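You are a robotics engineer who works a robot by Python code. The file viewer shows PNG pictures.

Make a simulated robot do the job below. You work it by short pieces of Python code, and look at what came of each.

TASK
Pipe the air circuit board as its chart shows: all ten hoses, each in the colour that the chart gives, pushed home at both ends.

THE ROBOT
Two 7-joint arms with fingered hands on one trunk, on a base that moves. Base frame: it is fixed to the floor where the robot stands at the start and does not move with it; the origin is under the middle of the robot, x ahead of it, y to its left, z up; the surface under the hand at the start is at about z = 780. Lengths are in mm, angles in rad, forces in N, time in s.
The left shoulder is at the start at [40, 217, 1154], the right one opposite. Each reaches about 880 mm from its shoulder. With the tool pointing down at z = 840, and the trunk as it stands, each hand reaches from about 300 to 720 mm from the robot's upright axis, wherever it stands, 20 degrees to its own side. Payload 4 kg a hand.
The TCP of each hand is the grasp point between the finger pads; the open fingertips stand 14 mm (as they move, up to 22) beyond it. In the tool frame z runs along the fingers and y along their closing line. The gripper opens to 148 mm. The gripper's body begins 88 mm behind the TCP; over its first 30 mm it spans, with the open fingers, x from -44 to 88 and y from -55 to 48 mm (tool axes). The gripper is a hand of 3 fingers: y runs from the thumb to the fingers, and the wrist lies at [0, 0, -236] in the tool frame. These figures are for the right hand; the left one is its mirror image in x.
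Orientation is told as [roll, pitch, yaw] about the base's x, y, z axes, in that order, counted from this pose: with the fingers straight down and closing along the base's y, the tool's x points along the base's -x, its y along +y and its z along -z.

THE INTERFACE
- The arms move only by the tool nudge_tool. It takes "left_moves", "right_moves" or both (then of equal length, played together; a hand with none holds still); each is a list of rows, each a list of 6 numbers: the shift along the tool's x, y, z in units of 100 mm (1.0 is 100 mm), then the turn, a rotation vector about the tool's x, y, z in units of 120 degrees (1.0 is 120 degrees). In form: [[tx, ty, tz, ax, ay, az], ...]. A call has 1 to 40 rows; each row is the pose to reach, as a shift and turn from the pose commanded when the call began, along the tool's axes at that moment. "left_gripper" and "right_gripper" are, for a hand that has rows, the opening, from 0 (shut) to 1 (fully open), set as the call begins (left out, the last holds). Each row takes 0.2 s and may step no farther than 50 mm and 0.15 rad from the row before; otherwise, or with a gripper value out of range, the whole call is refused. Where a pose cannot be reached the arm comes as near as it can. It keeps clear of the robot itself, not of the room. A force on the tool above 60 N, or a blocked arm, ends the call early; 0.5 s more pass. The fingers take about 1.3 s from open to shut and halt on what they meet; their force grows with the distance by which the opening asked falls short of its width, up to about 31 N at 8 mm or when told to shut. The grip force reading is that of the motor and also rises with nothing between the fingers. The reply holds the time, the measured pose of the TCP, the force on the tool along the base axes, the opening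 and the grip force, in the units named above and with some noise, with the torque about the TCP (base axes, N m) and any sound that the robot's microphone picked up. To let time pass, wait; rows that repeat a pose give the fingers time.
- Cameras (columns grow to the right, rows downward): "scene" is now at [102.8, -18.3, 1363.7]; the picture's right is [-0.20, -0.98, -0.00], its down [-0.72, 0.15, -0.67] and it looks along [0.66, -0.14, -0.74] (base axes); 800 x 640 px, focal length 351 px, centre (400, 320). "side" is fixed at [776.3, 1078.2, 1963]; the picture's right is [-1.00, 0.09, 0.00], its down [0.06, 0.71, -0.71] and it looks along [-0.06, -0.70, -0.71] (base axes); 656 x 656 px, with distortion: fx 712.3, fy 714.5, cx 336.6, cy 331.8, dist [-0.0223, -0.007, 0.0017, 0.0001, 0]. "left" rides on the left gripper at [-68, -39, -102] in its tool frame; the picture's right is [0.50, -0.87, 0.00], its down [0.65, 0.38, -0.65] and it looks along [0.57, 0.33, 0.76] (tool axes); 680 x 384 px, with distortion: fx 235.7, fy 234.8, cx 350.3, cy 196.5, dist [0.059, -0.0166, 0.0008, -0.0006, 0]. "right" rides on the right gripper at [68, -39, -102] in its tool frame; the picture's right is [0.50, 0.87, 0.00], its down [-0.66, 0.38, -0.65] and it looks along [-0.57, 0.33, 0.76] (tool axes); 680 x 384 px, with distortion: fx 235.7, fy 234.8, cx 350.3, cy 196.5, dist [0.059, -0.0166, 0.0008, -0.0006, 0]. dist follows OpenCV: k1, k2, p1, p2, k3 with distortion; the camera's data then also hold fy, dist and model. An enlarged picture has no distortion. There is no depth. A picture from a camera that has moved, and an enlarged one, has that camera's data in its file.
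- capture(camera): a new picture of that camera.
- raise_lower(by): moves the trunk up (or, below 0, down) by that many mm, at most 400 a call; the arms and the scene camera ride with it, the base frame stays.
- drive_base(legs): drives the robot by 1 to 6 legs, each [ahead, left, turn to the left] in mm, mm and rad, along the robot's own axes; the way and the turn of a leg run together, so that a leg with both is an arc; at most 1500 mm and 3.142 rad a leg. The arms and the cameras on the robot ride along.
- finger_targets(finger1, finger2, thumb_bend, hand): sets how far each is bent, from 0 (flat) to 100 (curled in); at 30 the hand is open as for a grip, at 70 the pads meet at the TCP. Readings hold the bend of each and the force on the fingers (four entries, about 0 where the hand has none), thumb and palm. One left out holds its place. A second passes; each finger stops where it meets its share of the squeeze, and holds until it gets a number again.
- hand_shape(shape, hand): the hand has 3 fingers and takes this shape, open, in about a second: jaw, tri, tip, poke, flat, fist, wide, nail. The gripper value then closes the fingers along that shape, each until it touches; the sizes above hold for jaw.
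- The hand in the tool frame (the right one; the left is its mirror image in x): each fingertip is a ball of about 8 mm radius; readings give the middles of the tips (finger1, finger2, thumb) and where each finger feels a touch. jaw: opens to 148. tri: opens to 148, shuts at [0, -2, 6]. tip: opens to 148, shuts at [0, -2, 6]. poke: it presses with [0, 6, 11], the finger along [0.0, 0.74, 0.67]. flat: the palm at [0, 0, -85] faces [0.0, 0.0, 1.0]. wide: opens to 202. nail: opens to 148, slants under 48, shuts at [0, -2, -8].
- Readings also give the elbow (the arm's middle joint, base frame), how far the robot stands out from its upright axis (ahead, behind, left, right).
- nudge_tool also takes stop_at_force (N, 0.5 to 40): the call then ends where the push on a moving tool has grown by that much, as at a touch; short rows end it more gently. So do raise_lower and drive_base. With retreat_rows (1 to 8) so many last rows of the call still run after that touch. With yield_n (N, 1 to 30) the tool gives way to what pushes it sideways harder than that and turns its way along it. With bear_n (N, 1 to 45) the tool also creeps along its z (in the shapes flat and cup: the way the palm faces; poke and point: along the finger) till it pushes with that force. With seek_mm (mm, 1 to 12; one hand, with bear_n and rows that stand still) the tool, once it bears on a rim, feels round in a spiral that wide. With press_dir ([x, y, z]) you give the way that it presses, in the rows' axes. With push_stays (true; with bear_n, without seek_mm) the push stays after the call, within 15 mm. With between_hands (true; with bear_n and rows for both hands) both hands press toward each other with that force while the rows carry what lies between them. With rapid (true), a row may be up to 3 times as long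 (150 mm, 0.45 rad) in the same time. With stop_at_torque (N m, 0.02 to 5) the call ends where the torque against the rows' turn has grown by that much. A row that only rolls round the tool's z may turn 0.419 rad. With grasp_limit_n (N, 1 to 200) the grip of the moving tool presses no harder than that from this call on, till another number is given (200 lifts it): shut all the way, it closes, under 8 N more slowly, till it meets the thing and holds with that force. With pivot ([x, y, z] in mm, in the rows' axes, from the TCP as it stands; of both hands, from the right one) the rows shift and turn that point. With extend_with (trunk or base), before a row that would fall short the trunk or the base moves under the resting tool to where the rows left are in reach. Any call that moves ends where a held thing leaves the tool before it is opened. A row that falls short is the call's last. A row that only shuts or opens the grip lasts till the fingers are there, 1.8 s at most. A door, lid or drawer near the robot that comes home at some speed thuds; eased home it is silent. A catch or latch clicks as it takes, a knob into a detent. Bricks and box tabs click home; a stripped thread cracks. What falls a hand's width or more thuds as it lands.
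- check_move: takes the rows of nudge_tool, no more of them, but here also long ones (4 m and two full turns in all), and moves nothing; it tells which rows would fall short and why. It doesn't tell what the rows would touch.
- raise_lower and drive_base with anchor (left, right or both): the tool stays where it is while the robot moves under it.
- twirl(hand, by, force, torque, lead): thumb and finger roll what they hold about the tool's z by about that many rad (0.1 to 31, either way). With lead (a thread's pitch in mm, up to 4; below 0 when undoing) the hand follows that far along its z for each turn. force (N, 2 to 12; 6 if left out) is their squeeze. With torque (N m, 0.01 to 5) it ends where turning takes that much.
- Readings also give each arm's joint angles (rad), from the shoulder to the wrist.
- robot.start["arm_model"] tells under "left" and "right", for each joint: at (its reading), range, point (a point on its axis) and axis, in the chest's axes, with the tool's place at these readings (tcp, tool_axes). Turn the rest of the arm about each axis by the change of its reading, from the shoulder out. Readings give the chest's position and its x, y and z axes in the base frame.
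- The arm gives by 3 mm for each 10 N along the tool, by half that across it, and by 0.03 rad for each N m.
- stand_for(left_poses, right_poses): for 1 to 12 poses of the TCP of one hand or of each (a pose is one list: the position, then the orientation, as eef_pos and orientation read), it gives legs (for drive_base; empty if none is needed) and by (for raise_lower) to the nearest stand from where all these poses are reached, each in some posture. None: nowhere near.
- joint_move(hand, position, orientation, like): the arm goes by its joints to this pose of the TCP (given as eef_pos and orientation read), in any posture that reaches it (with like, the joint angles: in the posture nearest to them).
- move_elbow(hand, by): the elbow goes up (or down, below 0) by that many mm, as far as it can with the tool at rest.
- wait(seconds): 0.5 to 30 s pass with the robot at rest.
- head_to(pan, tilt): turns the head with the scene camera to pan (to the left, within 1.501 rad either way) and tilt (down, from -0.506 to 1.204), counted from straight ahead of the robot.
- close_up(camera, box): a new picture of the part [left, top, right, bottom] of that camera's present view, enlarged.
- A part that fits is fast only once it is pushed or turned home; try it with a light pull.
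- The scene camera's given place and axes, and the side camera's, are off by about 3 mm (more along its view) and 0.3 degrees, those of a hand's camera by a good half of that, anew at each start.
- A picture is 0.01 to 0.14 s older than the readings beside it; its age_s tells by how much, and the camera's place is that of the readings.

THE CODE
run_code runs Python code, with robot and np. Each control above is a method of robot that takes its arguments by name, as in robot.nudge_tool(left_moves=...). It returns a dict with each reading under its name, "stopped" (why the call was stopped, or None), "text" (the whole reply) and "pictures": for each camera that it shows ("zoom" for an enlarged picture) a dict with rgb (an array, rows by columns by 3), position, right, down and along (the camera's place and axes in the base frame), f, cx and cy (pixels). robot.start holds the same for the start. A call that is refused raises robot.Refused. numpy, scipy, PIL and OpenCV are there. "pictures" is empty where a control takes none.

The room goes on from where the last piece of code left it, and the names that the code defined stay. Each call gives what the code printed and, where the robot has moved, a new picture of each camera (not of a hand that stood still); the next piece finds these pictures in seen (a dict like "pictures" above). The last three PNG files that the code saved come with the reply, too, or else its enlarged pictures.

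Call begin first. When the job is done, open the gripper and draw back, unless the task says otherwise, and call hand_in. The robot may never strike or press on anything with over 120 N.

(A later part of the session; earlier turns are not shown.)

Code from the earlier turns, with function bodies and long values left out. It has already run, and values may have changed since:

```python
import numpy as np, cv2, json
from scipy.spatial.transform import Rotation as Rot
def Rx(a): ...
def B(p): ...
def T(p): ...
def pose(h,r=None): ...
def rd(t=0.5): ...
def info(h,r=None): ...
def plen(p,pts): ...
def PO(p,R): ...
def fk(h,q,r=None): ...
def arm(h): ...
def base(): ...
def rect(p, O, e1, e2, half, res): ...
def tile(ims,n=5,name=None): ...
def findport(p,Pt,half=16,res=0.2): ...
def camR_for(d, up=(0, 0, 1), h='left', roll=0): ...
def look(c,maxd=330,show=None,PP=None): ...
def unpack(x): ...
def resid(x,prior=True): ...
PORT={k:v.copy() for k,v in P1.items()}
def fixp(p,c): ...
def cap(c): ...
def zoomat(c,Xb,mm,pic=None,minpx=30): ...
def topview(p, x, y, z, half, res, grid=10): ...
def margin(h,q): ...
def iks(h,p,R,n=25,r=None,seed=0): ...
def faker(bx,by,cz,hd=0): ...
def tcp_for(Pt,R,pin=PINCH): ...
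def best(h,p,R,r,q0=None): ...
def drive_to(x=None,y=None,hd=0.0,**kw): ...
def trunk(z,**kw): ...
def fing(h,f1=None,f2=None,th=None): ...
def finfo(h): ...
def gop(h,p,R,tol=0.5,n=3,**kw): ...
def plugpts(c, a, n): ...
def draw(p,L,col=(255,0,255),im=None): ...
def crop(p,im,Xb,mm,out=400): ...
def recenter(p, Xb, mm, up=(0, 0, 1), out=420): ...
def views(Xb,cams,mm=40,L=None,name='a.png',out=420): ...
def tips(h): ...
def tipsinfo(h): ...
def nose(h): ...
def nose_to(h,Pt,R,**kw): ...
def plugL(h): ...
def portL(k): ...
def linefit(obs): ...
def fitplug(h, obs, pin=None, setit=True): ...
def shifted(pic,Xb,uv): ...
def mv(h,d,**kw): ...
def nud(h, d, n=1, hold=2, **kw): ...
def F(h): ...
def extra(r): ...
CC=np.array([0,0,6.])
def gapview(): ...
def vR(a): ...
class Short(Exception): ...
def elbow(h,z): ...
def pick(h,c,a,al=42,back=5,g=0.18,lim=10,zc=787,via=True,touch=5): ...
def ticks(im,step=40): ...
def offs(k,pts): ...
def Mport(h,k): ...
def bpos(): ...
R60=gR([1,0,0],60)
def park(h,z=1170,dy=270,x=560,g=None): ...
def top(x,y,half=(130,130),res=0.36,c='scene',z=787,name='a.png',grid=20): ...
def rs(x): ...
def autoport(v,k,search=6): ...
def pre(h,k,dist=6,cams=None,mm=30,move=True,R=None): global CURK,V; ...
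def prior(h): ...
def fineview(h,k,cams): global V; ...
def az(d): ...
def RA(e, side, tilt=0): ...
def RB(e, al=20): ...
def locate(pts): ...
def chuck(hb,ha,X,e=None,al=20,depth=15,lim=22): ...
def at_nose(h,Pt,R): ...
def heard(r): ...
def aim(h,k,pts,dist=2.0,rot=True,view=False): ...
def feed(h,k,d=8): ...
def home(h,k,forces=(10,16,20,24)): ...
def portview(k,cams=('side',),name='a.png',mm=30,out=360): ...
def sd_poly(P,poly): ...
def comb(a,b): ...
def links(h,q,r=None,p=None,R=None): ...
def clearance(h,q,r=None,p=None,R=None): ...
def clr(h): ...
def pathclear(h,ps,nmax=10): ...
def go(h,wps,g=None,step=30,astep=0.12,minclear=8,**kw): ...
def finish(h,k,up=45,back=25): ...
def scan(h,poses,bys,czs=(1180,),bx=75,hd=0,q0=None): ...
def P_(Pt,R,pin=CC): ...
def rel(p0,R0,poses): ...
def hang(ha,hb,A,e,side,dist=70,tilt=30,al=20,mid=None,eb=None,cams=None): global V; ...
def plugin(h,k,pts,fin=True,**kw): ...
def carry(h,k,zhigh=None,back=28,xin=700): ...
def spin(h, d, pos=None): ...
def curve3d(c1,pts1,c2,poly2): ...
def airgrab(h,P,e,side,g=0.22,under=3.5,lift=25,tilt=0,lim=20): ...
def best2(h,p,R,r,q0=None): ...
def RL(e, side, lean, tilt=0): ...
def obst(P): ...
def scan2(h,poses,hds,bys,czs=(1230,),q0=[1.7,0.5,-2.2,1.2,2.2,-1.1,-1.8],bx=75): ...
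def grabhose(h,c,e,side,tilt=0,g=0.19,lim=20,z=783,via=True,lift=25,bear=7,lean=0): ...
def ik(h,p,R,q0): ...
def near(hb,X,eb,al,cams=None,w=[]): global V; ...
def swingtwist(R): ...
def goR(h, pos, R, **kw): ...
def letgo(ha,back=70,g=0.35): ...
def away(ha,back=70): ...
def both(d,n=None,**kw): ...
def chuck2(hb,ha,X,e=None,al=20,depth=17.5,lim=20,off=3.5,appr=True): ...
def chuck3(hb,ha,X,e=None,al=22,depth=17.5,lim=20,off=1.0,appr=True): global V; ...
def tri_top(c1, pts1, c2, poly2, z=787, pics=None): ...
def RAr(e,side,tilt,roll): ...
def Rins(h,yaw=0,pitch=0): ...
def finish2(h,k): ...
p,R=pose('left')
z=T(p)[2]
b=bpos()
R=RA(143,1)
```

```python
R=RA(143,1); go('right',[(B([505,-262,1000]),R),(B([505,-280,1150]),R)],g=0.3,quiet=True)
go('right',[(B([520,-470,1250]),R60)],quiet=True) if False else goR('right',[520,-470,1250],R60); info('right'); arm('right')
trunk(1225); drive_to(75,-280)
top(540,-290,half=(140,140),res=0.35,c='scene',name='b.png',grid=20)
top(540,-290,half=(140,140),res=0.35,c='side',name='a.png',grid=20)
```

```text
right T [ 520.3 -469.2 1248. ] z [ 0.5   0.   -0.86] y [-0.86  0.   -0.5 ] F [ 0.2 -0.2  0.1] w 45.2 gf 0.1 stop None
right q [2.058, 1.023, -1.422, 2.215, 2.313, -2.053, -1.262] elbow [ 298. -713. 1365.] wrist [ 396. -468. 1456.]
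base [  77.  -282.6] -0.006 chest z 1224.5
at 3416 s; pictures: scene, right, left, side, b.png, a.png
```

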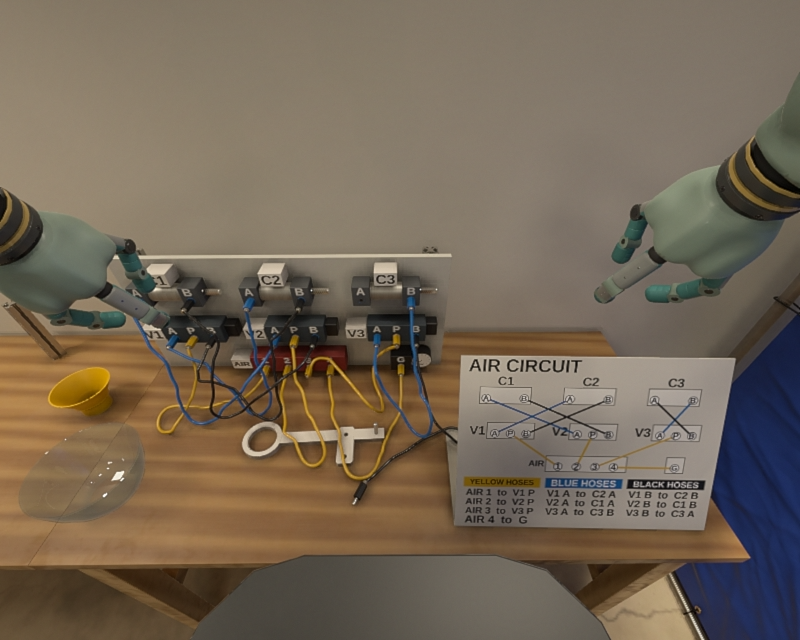

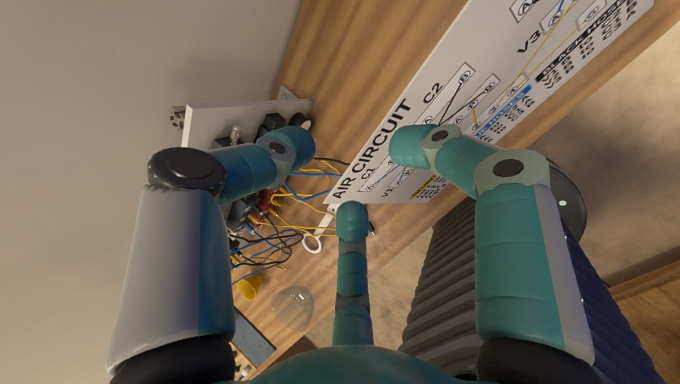

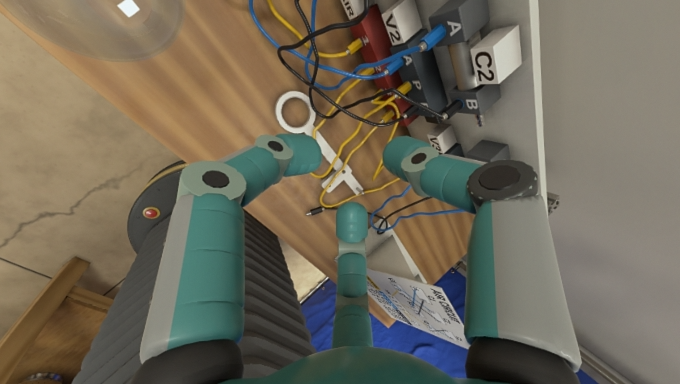

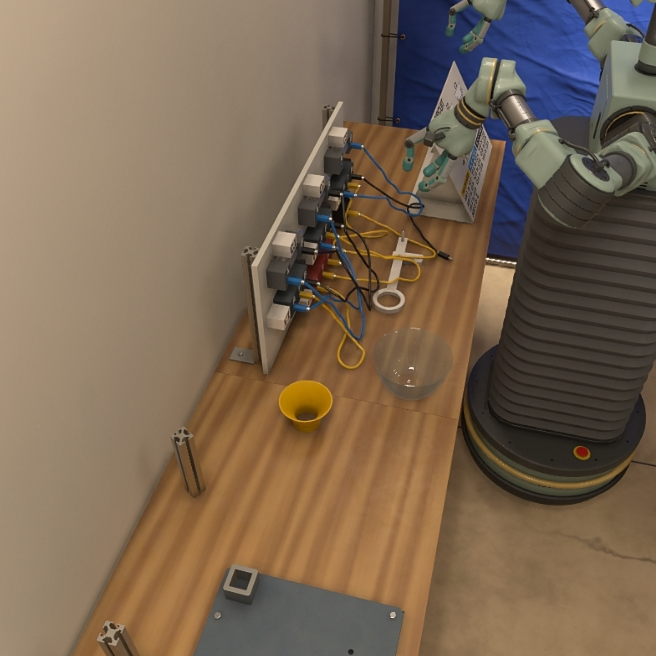

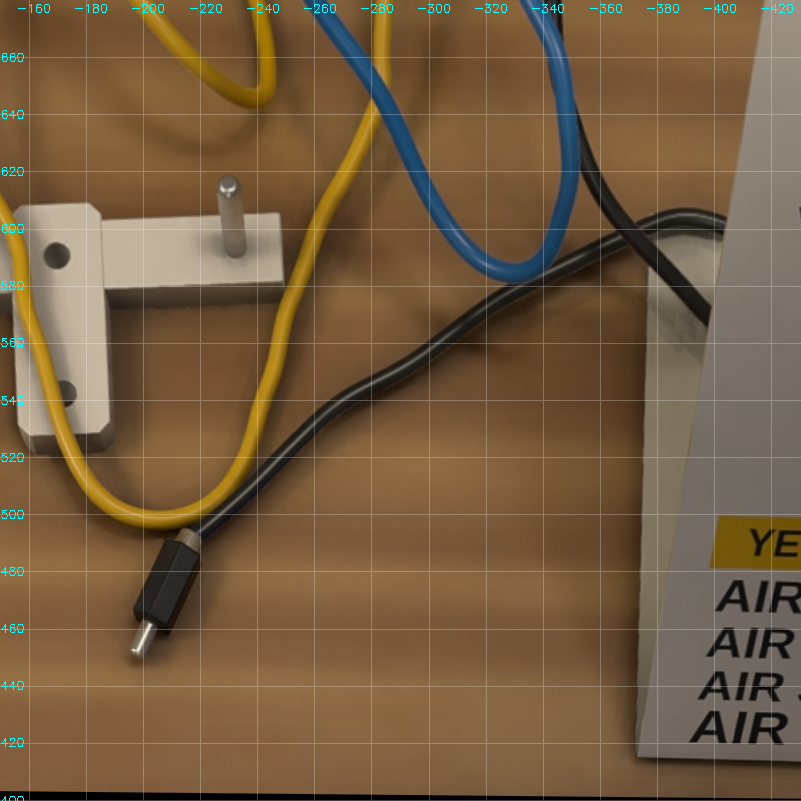

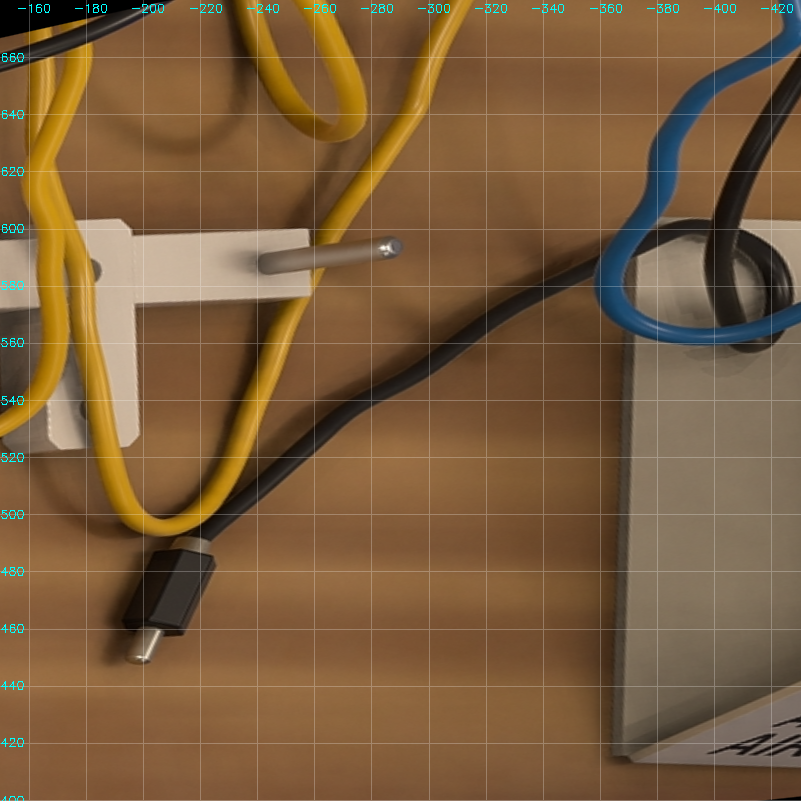

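```python
R=RA(118,-1)
goR('left',[530,-200,1080],R,g=0.19); goR('left',[543,-279,890],R); info('left'); arm('left'); clr('left')
top(540,-275,half=(60,55),res=0.2,c='left',name='b.png',grid=10)
```

```text
left T [ 542.5 -281.5  890.6] z [-0.   -0.01 -1.  ] y [-0.88 -0.47  0.  ] F [-0.1 -1.1  0. ] w 27.4 gf 0.0 stop None
left q [1.686, 0.166, -2.051, 1.667, 2.007, -1.293, -0.829] elbow [ 482.  -32. 1252.] wrist [ 539. -276. 1129.]
left clear {'chart': (37, 'body')}
at 3421 s; pictures: scene, right, left, side, b.png
```

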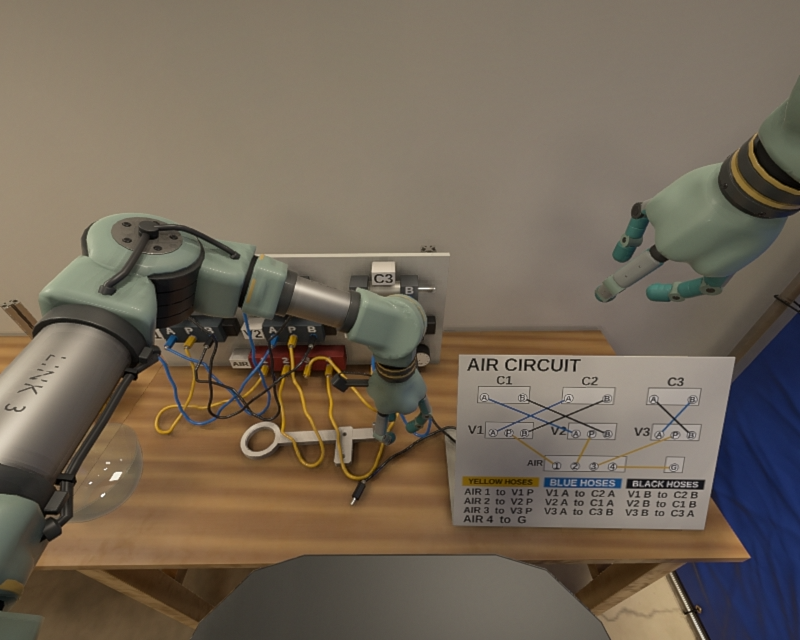

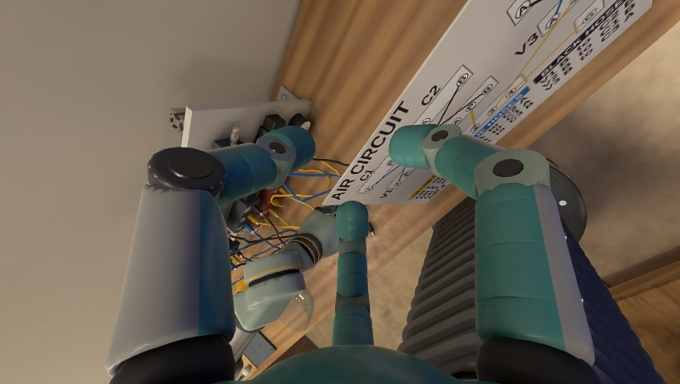

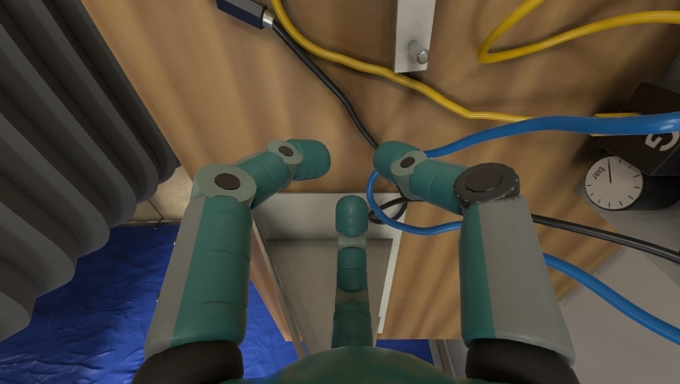

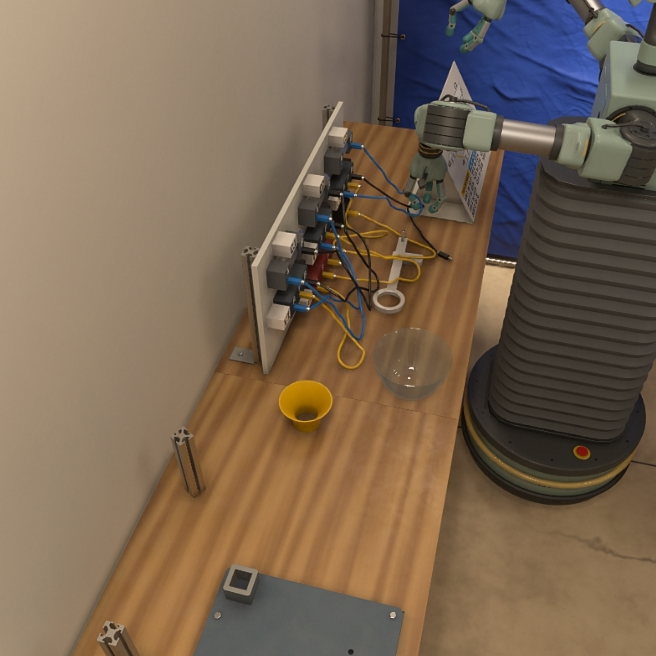

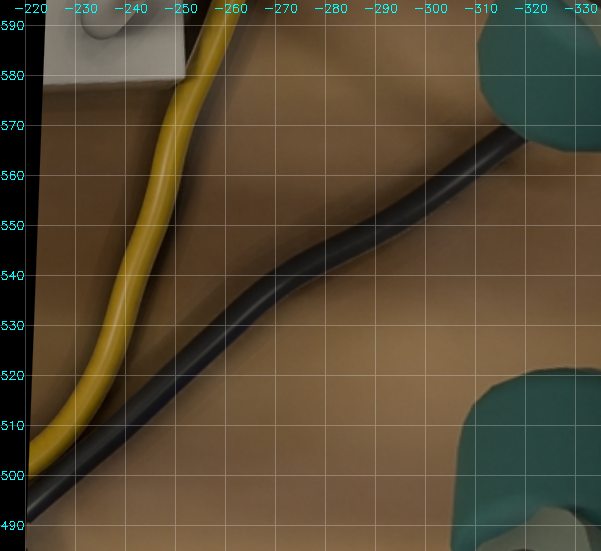

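```python
grabhose('left',(544,-280),119,-1,via=False,lift=45); clr('left'); arm('left')
V=views(B([520,-260,820]),['left','scene','side'],80,out=400)
```

```text
left clear {'chart': (38, 'body'), 'pin': (67, 'body')}
down: tips [[528.4, -266.4, 787.5], [546.0, -299.9, 788.0], [565.6, -266.6, 788.0]] F [-0.9  0.8  4.8] [0.1, 2.2, 0.0, 0.1, 1.4, 0.0]
shut z [790.1 788.9 788.5] [-0.1 -0.1  7.5]
left clear {'chart': (39, 'body'), 'pin': (51, 'body')}
tips [[-2.7, 1.6, 5.3], [5.3, 3.3, 6.6], [-0.6, -9.6, 7.0]] w 0.1 None
left clear {'chart': (40, 'body')}
left q [1.578, 0.15, -2.075, 1.592, 1.911, -1.25, -0.841] elbow [ 484.  -39. 1212.] wrist [ 543. -277. 1078.]
at 3433 s; pictures: scene, left, side, a.png
```

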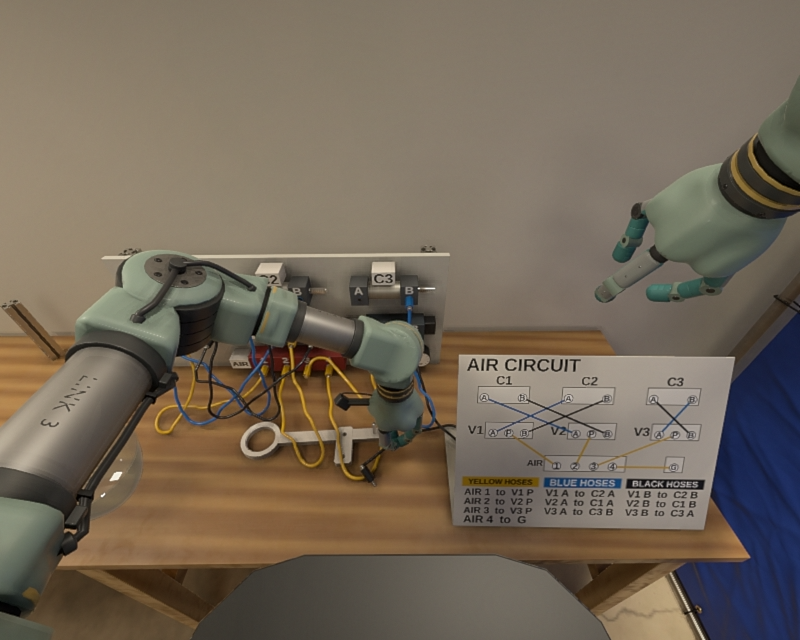

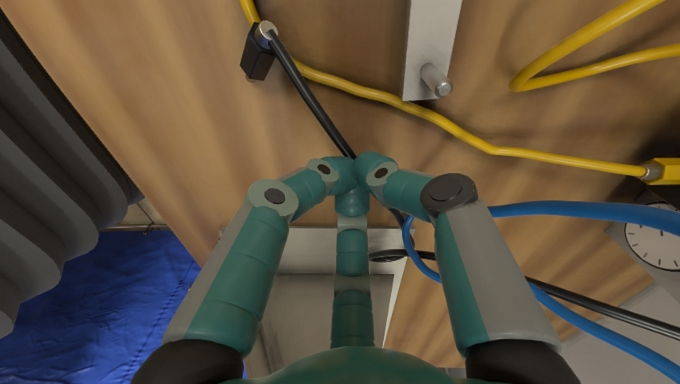

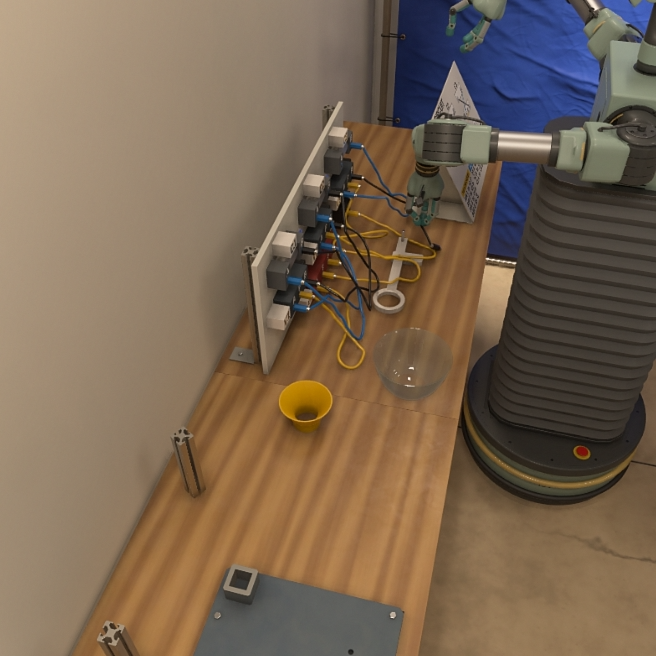

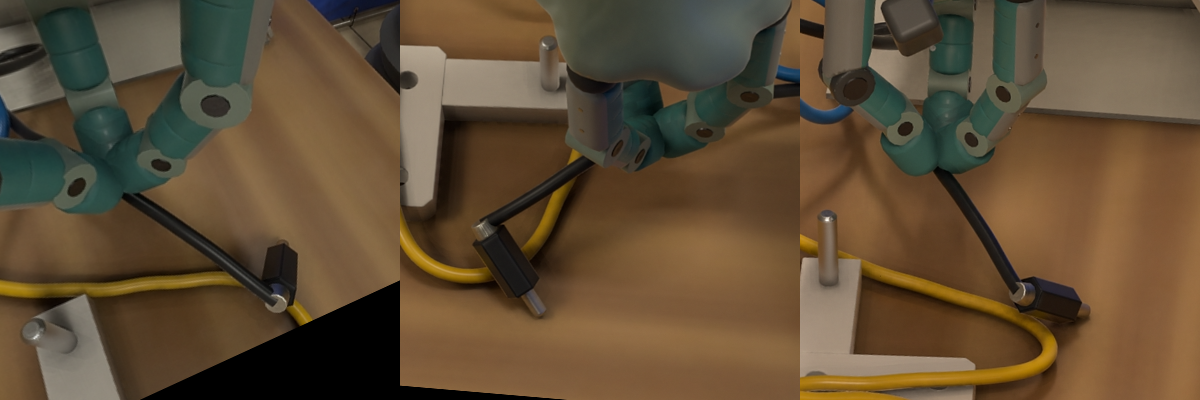

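```python
go('left',[(B([505,-255,885]),RA(125,-1)),(B([490,-215,960]),RA(150,-1)),(B([505,-195,1030]),RA(190,-1))],step=10,astep=0.08,quiet=True); info('left'); arm('left'); clr('left')
V=views(B([580,-270,920]),['scene','side'],190,out=480)
```

```text
left T [ 503.4 -197.1 1032.3] z [ 0.01  0.   -1.  ] y [ 0.17 -0.98 -0.  ] F [-0.4  0.4  0. ] w 0.1 gf 19.9 stop None
left q [2.176, 0.337, -2.224, 1.997, 2.302, -1.175, 0.279] elbow [ 419.   32. 1410.] wrist [ 499. -197. 1270.]
left clear {}
at 3439 s; pictures: scene, left, side, a.png
```

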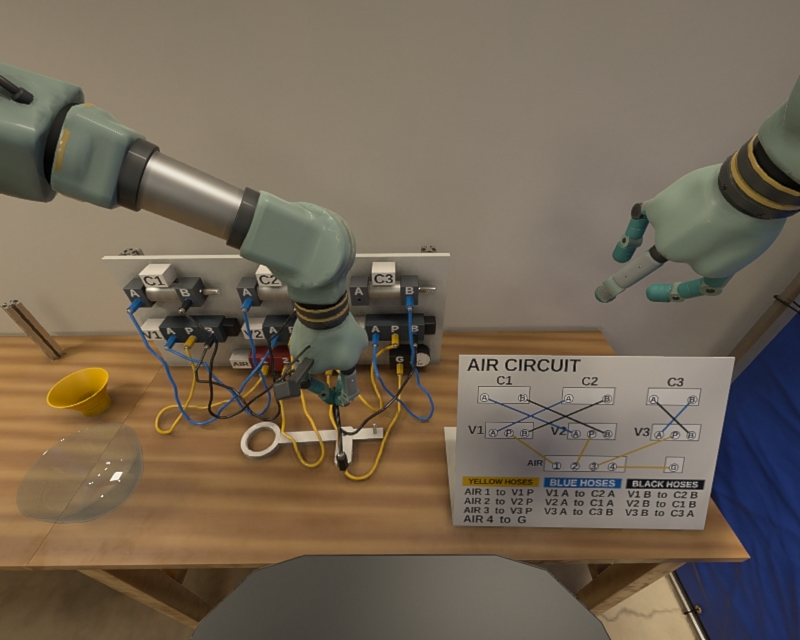

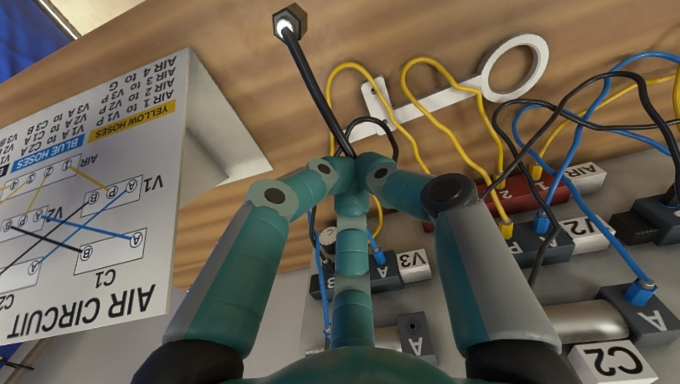

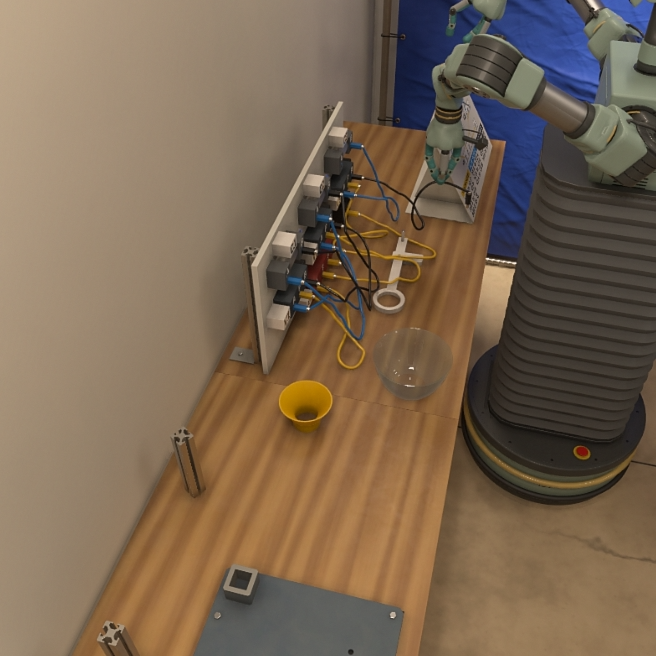

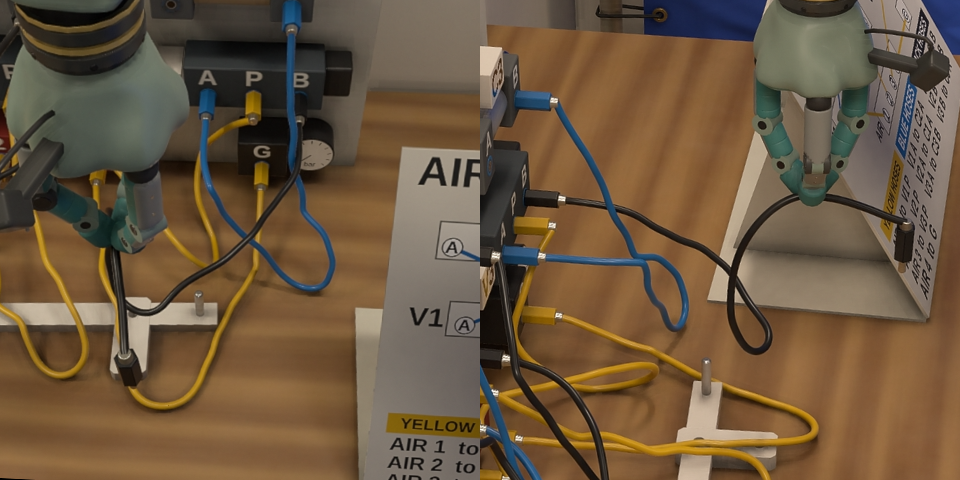

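```python
go('left',[(B([530,-180,1060]),RA(225,-1,10)),(B([548,-170,1085]),RA(268,-1,28))],step=10,astep=0.08,quiet=True)
drive_to(75,-215,anchor='left'); rd(1.5); info('left'); arm('left'); clr('left'); info('right')
V=views(B([545,-245,1075]),['scene','left','right'],70,out=400)
```

```text
base [  71.6 -213.6] -0.005 chest z 1222.8
left T [ 547.9 -170.1 1084.2] z [-0.02 -0.47 -0.88] y [ 1.   -0.03 -0.01] F [ 0.6 -0.5  0.2] w 0.1 gf 19.7 stop None
left q [2.053, 0.572, -2.037, 1.847, 2.471, -1.012, 1.237] elbow [ 408.  178. 1359.] wrist [ 547.  -55. 1293.]
left clear {}
right T [ 519.4 -482.9 1214.9] z [ 0.5   0.   -0.86] y [-0.86  0.   -0.5 ] F [ 0.9 -0.1  0.5] w 45.3 gf 0.1 stop None
at 3449 s; pictures: scene, right, left, side, a.png
```

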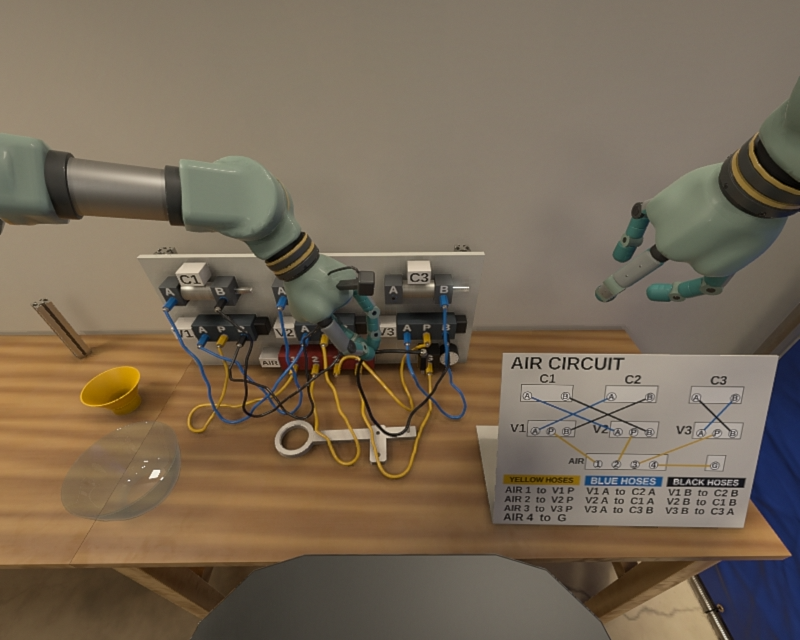

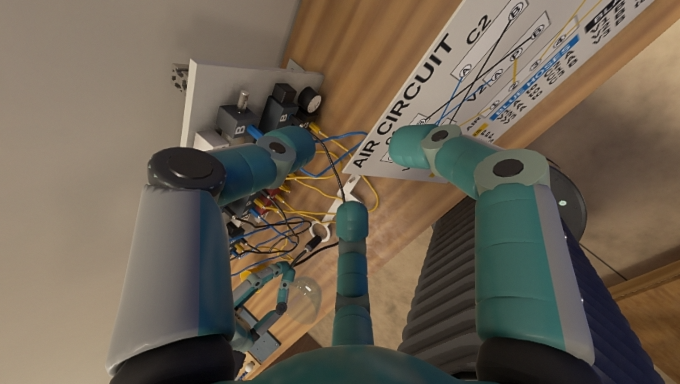

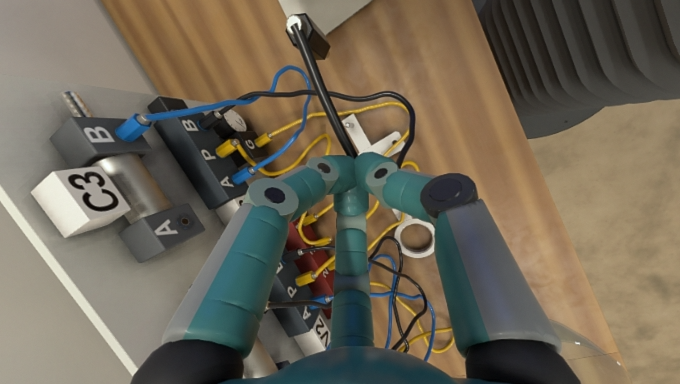

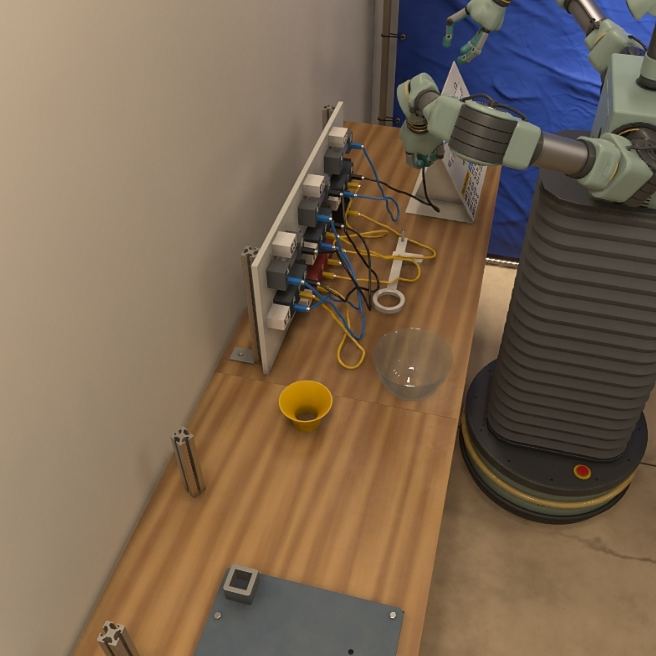

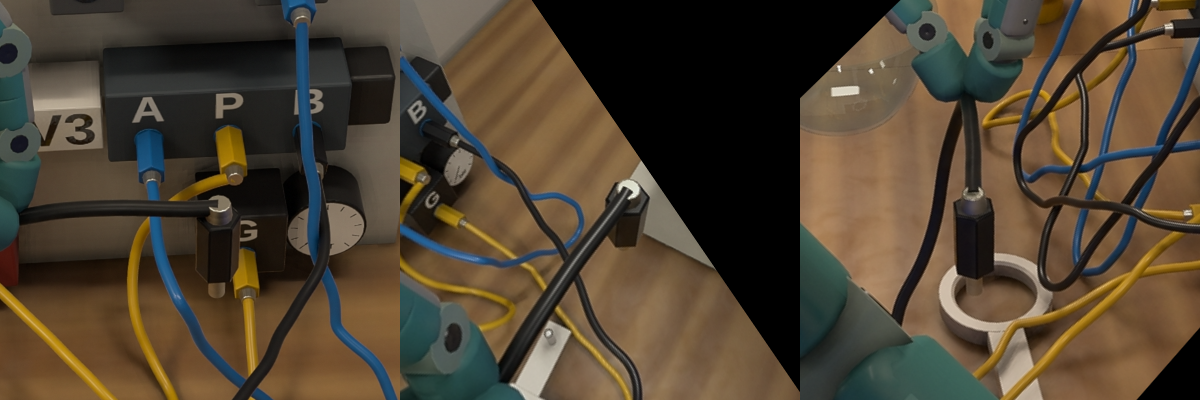

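```python
X=locate({'scene':[((220,203),0),((217,295),45.5)],'left':[((229,188),0)],'right':[((172,193),0),((177,292),45.5)]})
d=X-T(pose('left')[0]); e=np.degrees(np.arctan2(d[1],d[0])); print(e,d)
goR('right',X+az(e)*140+[0,0,60],RB(e,22),g=0.36); clr('right'); near('right',X,e,22,cams=['right','scene','left']); clr('right')
```

```text
ferrule top [ 535.38 -250.34 1082.38] res 1.2
-98.88448511139798 [-12.54 -80.2   -1.82]
right clear {}
right q [1.932, 0.756, -1.744, 2.009, 2.3, -1.363, 0.169] elbow [ 382. -660. 1319.] wrist [ 504. -409. 1316.]
right clear {}
at 3457 s; pictures: scene, right, side, a.png
```

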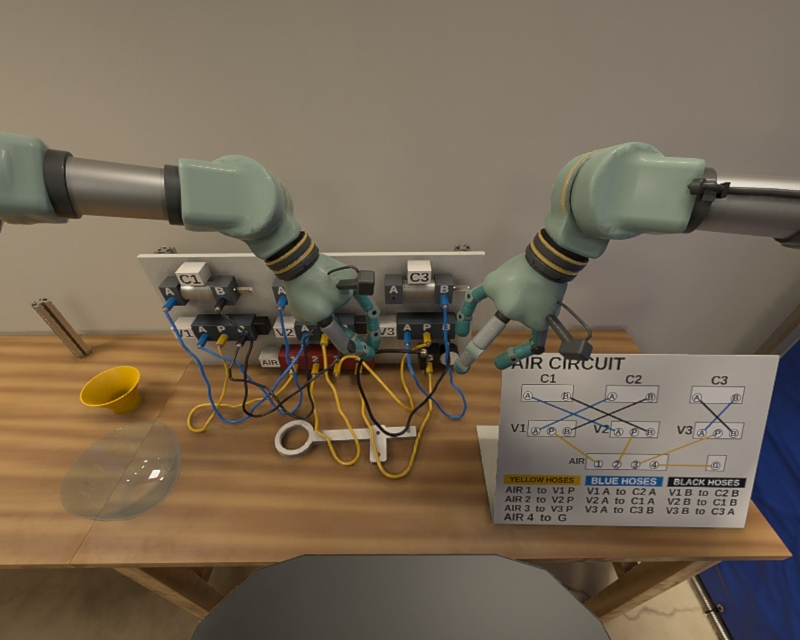

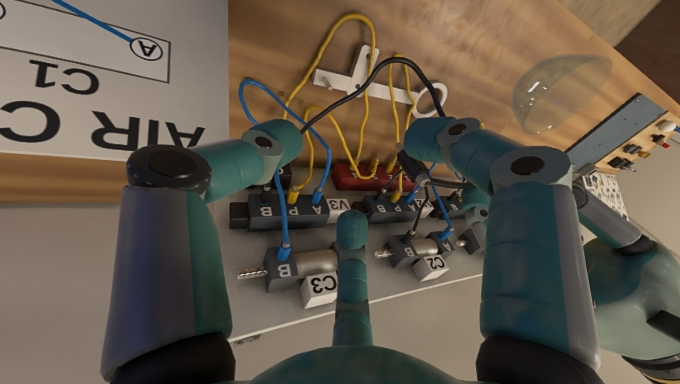

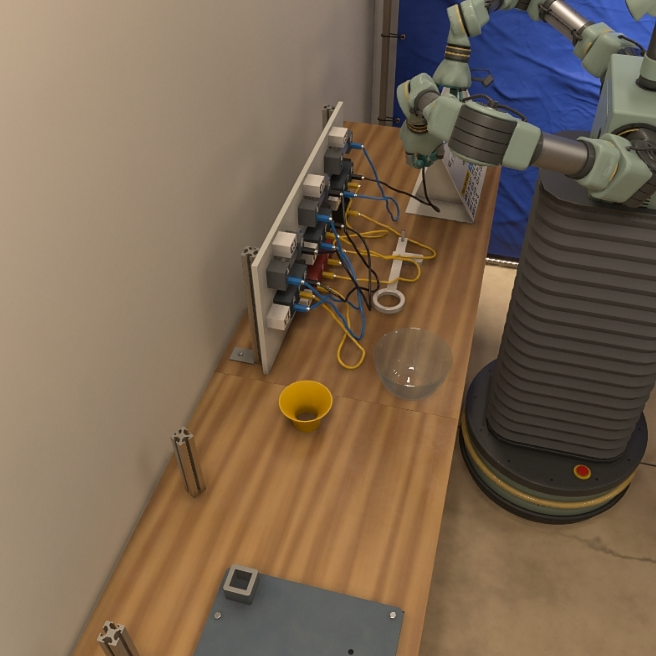

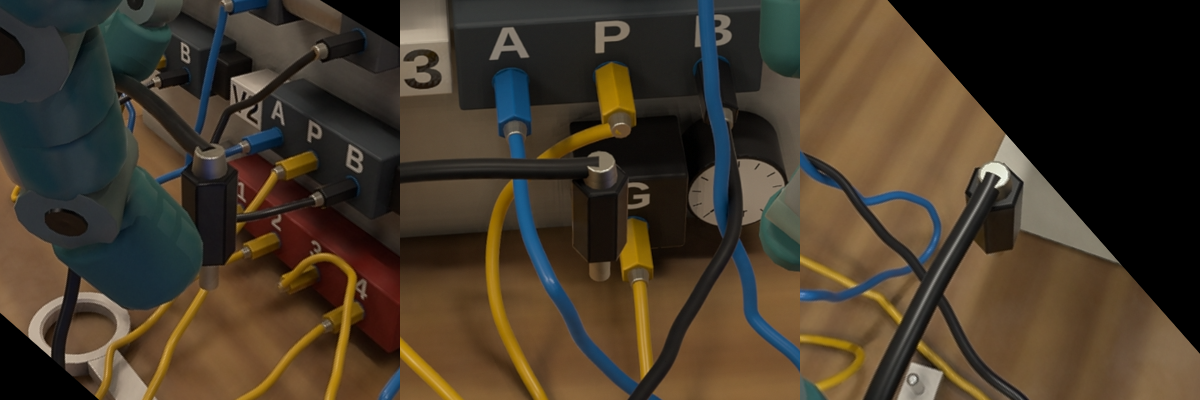

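```python
X=locate({'right':[((209,151),0),((209,286),45.5)],'scene':[((200,161),0),((200,277),45.5)],'left':[((194,175),0)]})
chuck3('right','left',X); print(F('left'),F('right'))
```

```text
ferrule top [ 537.43 -250.38 1080.69] res 1.5
hose azimuth -97 dist 81.0 dz -3.0
right bend [67.0, 68.0, 67.0] tips [[12.3, 6.0, 5.6], [-11.3, 5.5, 4.8], [-0.7, -14.1, 6.5]] ff [6.1, 6.2, 0.0, 0.0, 2.9, 0.0] gf 7.5 [('right_touch', [[7.0, 3.1, 4.7], [-6.3, 1.1, 5.1], [0.0, -7.8, 7.7]])]
right bend [68.0, 69.0, 67.0] tips [[11.2, 6.4, 5.8], [-10.3, 5.3, 5.7], [0.1, -11.4, 4.9]] ff [18.8, 19.0, 0.0, 0.0, 15.1, 0.0] gf 20.3 [('right_touch', [[7.0, 4.4, 5.4], [-6.7, 3.4, 3.9], [0.4, -7.3, 5.2]])]
[-0.21 -1.26  0.03] [-0.01  1.15 -0.07]
at 3467 s; pictures: scene, right, side, a.png
```

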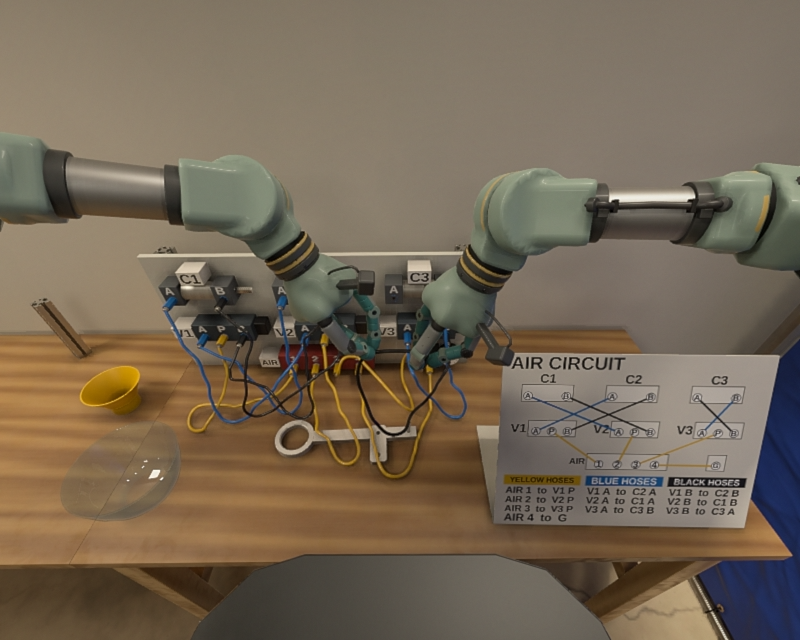

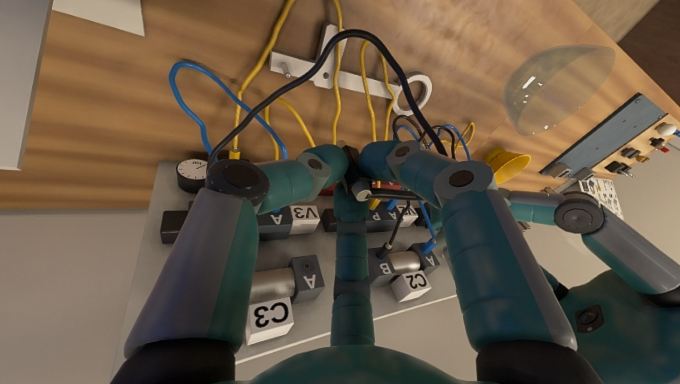

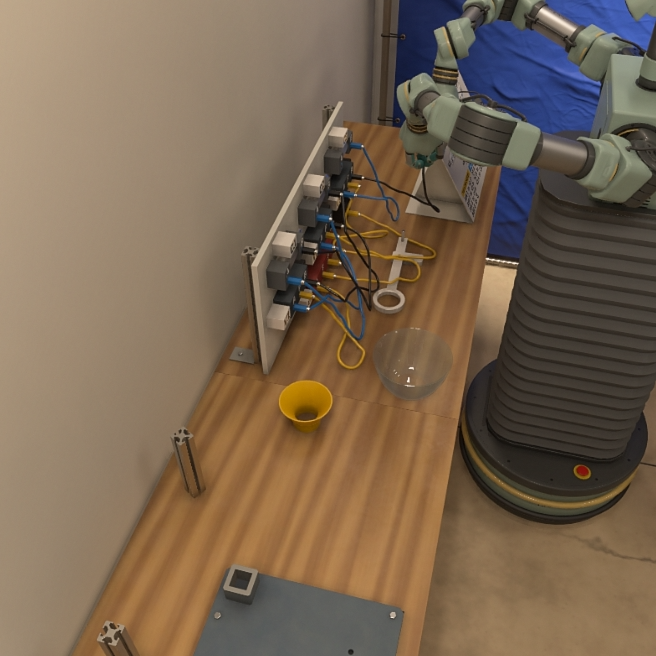

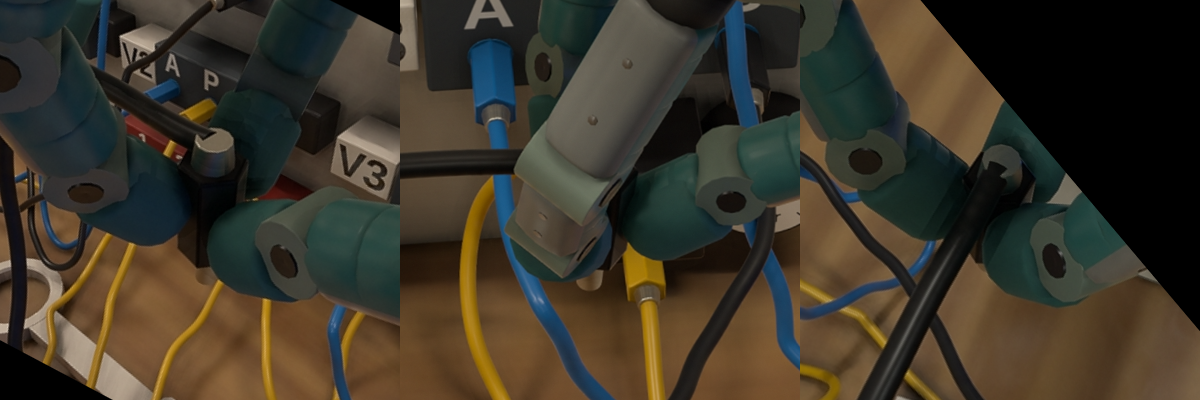

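```python
fitplug('right',[(V['right'],(213,139),46),(V['right'],(203,277),0.4),(V['scene'],(188,286),0.4),(V['left'],(201,161),46)],pin=np.array([0,0,5.]))
nud('left',[0,0,0],hold=5,left_gripper=0.28)
p,R=pose('left'); go('left',[(p-R[:,2]*25,R)],quiet=True); nud('left',[0,0,0],hold=4,left_gripper=0.45)
p,R=pose('left'); go('left',[(p-R[:,2]*35,R)],quiet=True); finfo('right'); info('left')
```

```text
nose [-0.75 -8.01 34.06] ax [-0.02 -0.3   0.95] world [ 539.73 -248.06 1035.31] [ 0.03  0.08 -1.  ] res 1.09
right bend [68.0, 69.0, 67.0] tips [[10.9, 5.7, 5.3], [-9.5, 3.7, 5.2], [0.1, -11.4, 4.9]] ff [18.0, 19.0, 0.1, 0.0, 17.4, 0.0] gf 20.3 [('right_touch', [[7.0, 4.3, 5.1], [-6.0, 1.7, 5.1], [-0.2, -7.2, 5.9]])]
left T [ 546.9 -139.5 1135.1] z [-0.02 -0.47 -0.88] y [ 1.   -0.03 -0.01] F [-0.3 -0.2 -0.7] w 65.9 gf 0.0 stop None
at 3472 s; pictures: scene, left, side
```

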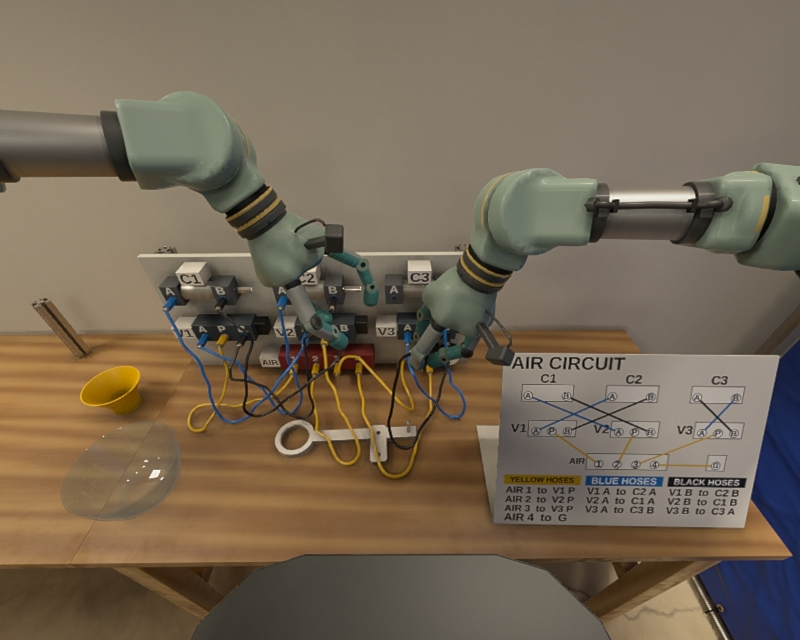

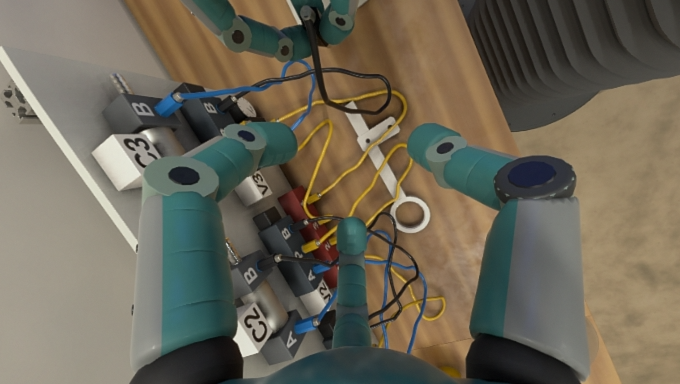

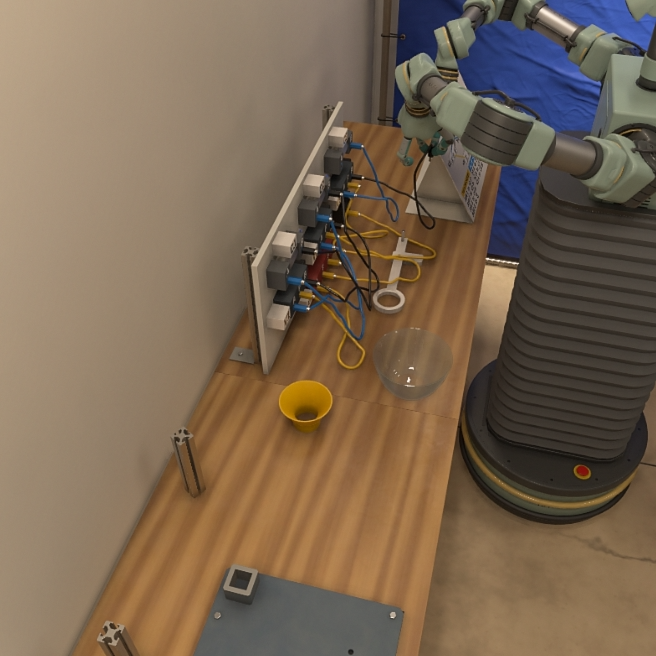

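```python
away('left',back=15); info('left')
drive_to(75,-180,anchor='right')
ROLL=0; h='right'; Ri=Rins(h); print(T(Ri[:,2])); p,R=pose(h); Rm=R@Rot.from_rotvec(Rot.from_matrix(R.T@Ri).as_rotvec()*0.55).as_matrix()
go(h,[at_nose(h,[630,-215,1060],Rm),at_nose(h,[705,-205,1050],Ri),at_nose(h,PORT['C3A']-[22,0,0],Ri)],step=13,astep=0.07,quiet=True); arm(h); clr(h); finfo(h)
pre('right','C3A',8,cams=['right','side','scene'])
```

```text
left T [ 491.   165.4 1159.9] z [ 0.35 -0.35 -0.87] y [0.93 0.04 0.36] F [ 0.   0.  -0.8] w 65.9 gf 0.1 stop None
base [  76.4 -179.5] -0.005 chest z 1223.0
[ 0.95 -0.02 -0.3 ]
right q [1.702, 0.145, -2.217, 1.941, 0.88, -1.916, -0.283] elbow [ 480. -423. 1258.] wrist [ 462. -200. 1090.]
right clear {}
right bend [68.0, 69.0, 67.0] tips [[10.9, 5.7, 5.3], [-9.5, 3.7, 5.2], [0.1, -11.4, 4.9]] ff [18.0, 18.5, 0.2, 0.0, 17.0, 0.0] gf 20.1 [('right_touch', [[7.0, 3.2, 5.6], [-5.5, 1.3, 5.9], [-0.4, -7.1, 6.6]])]
right port shift [17.  7.] 0.27 right port [324. 168.] nose [307. 185.] crimp [103. 351.]
side port [ 38. 227.] nose [100. 223.] crimp [458. 267.]
scene port shift [-11.  46.] 0.27 scene port [220. 122.] nose [233. 152.] crimp [250. 383.]
at 3488 s; pictures: scene, right, left, side, a.png
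```

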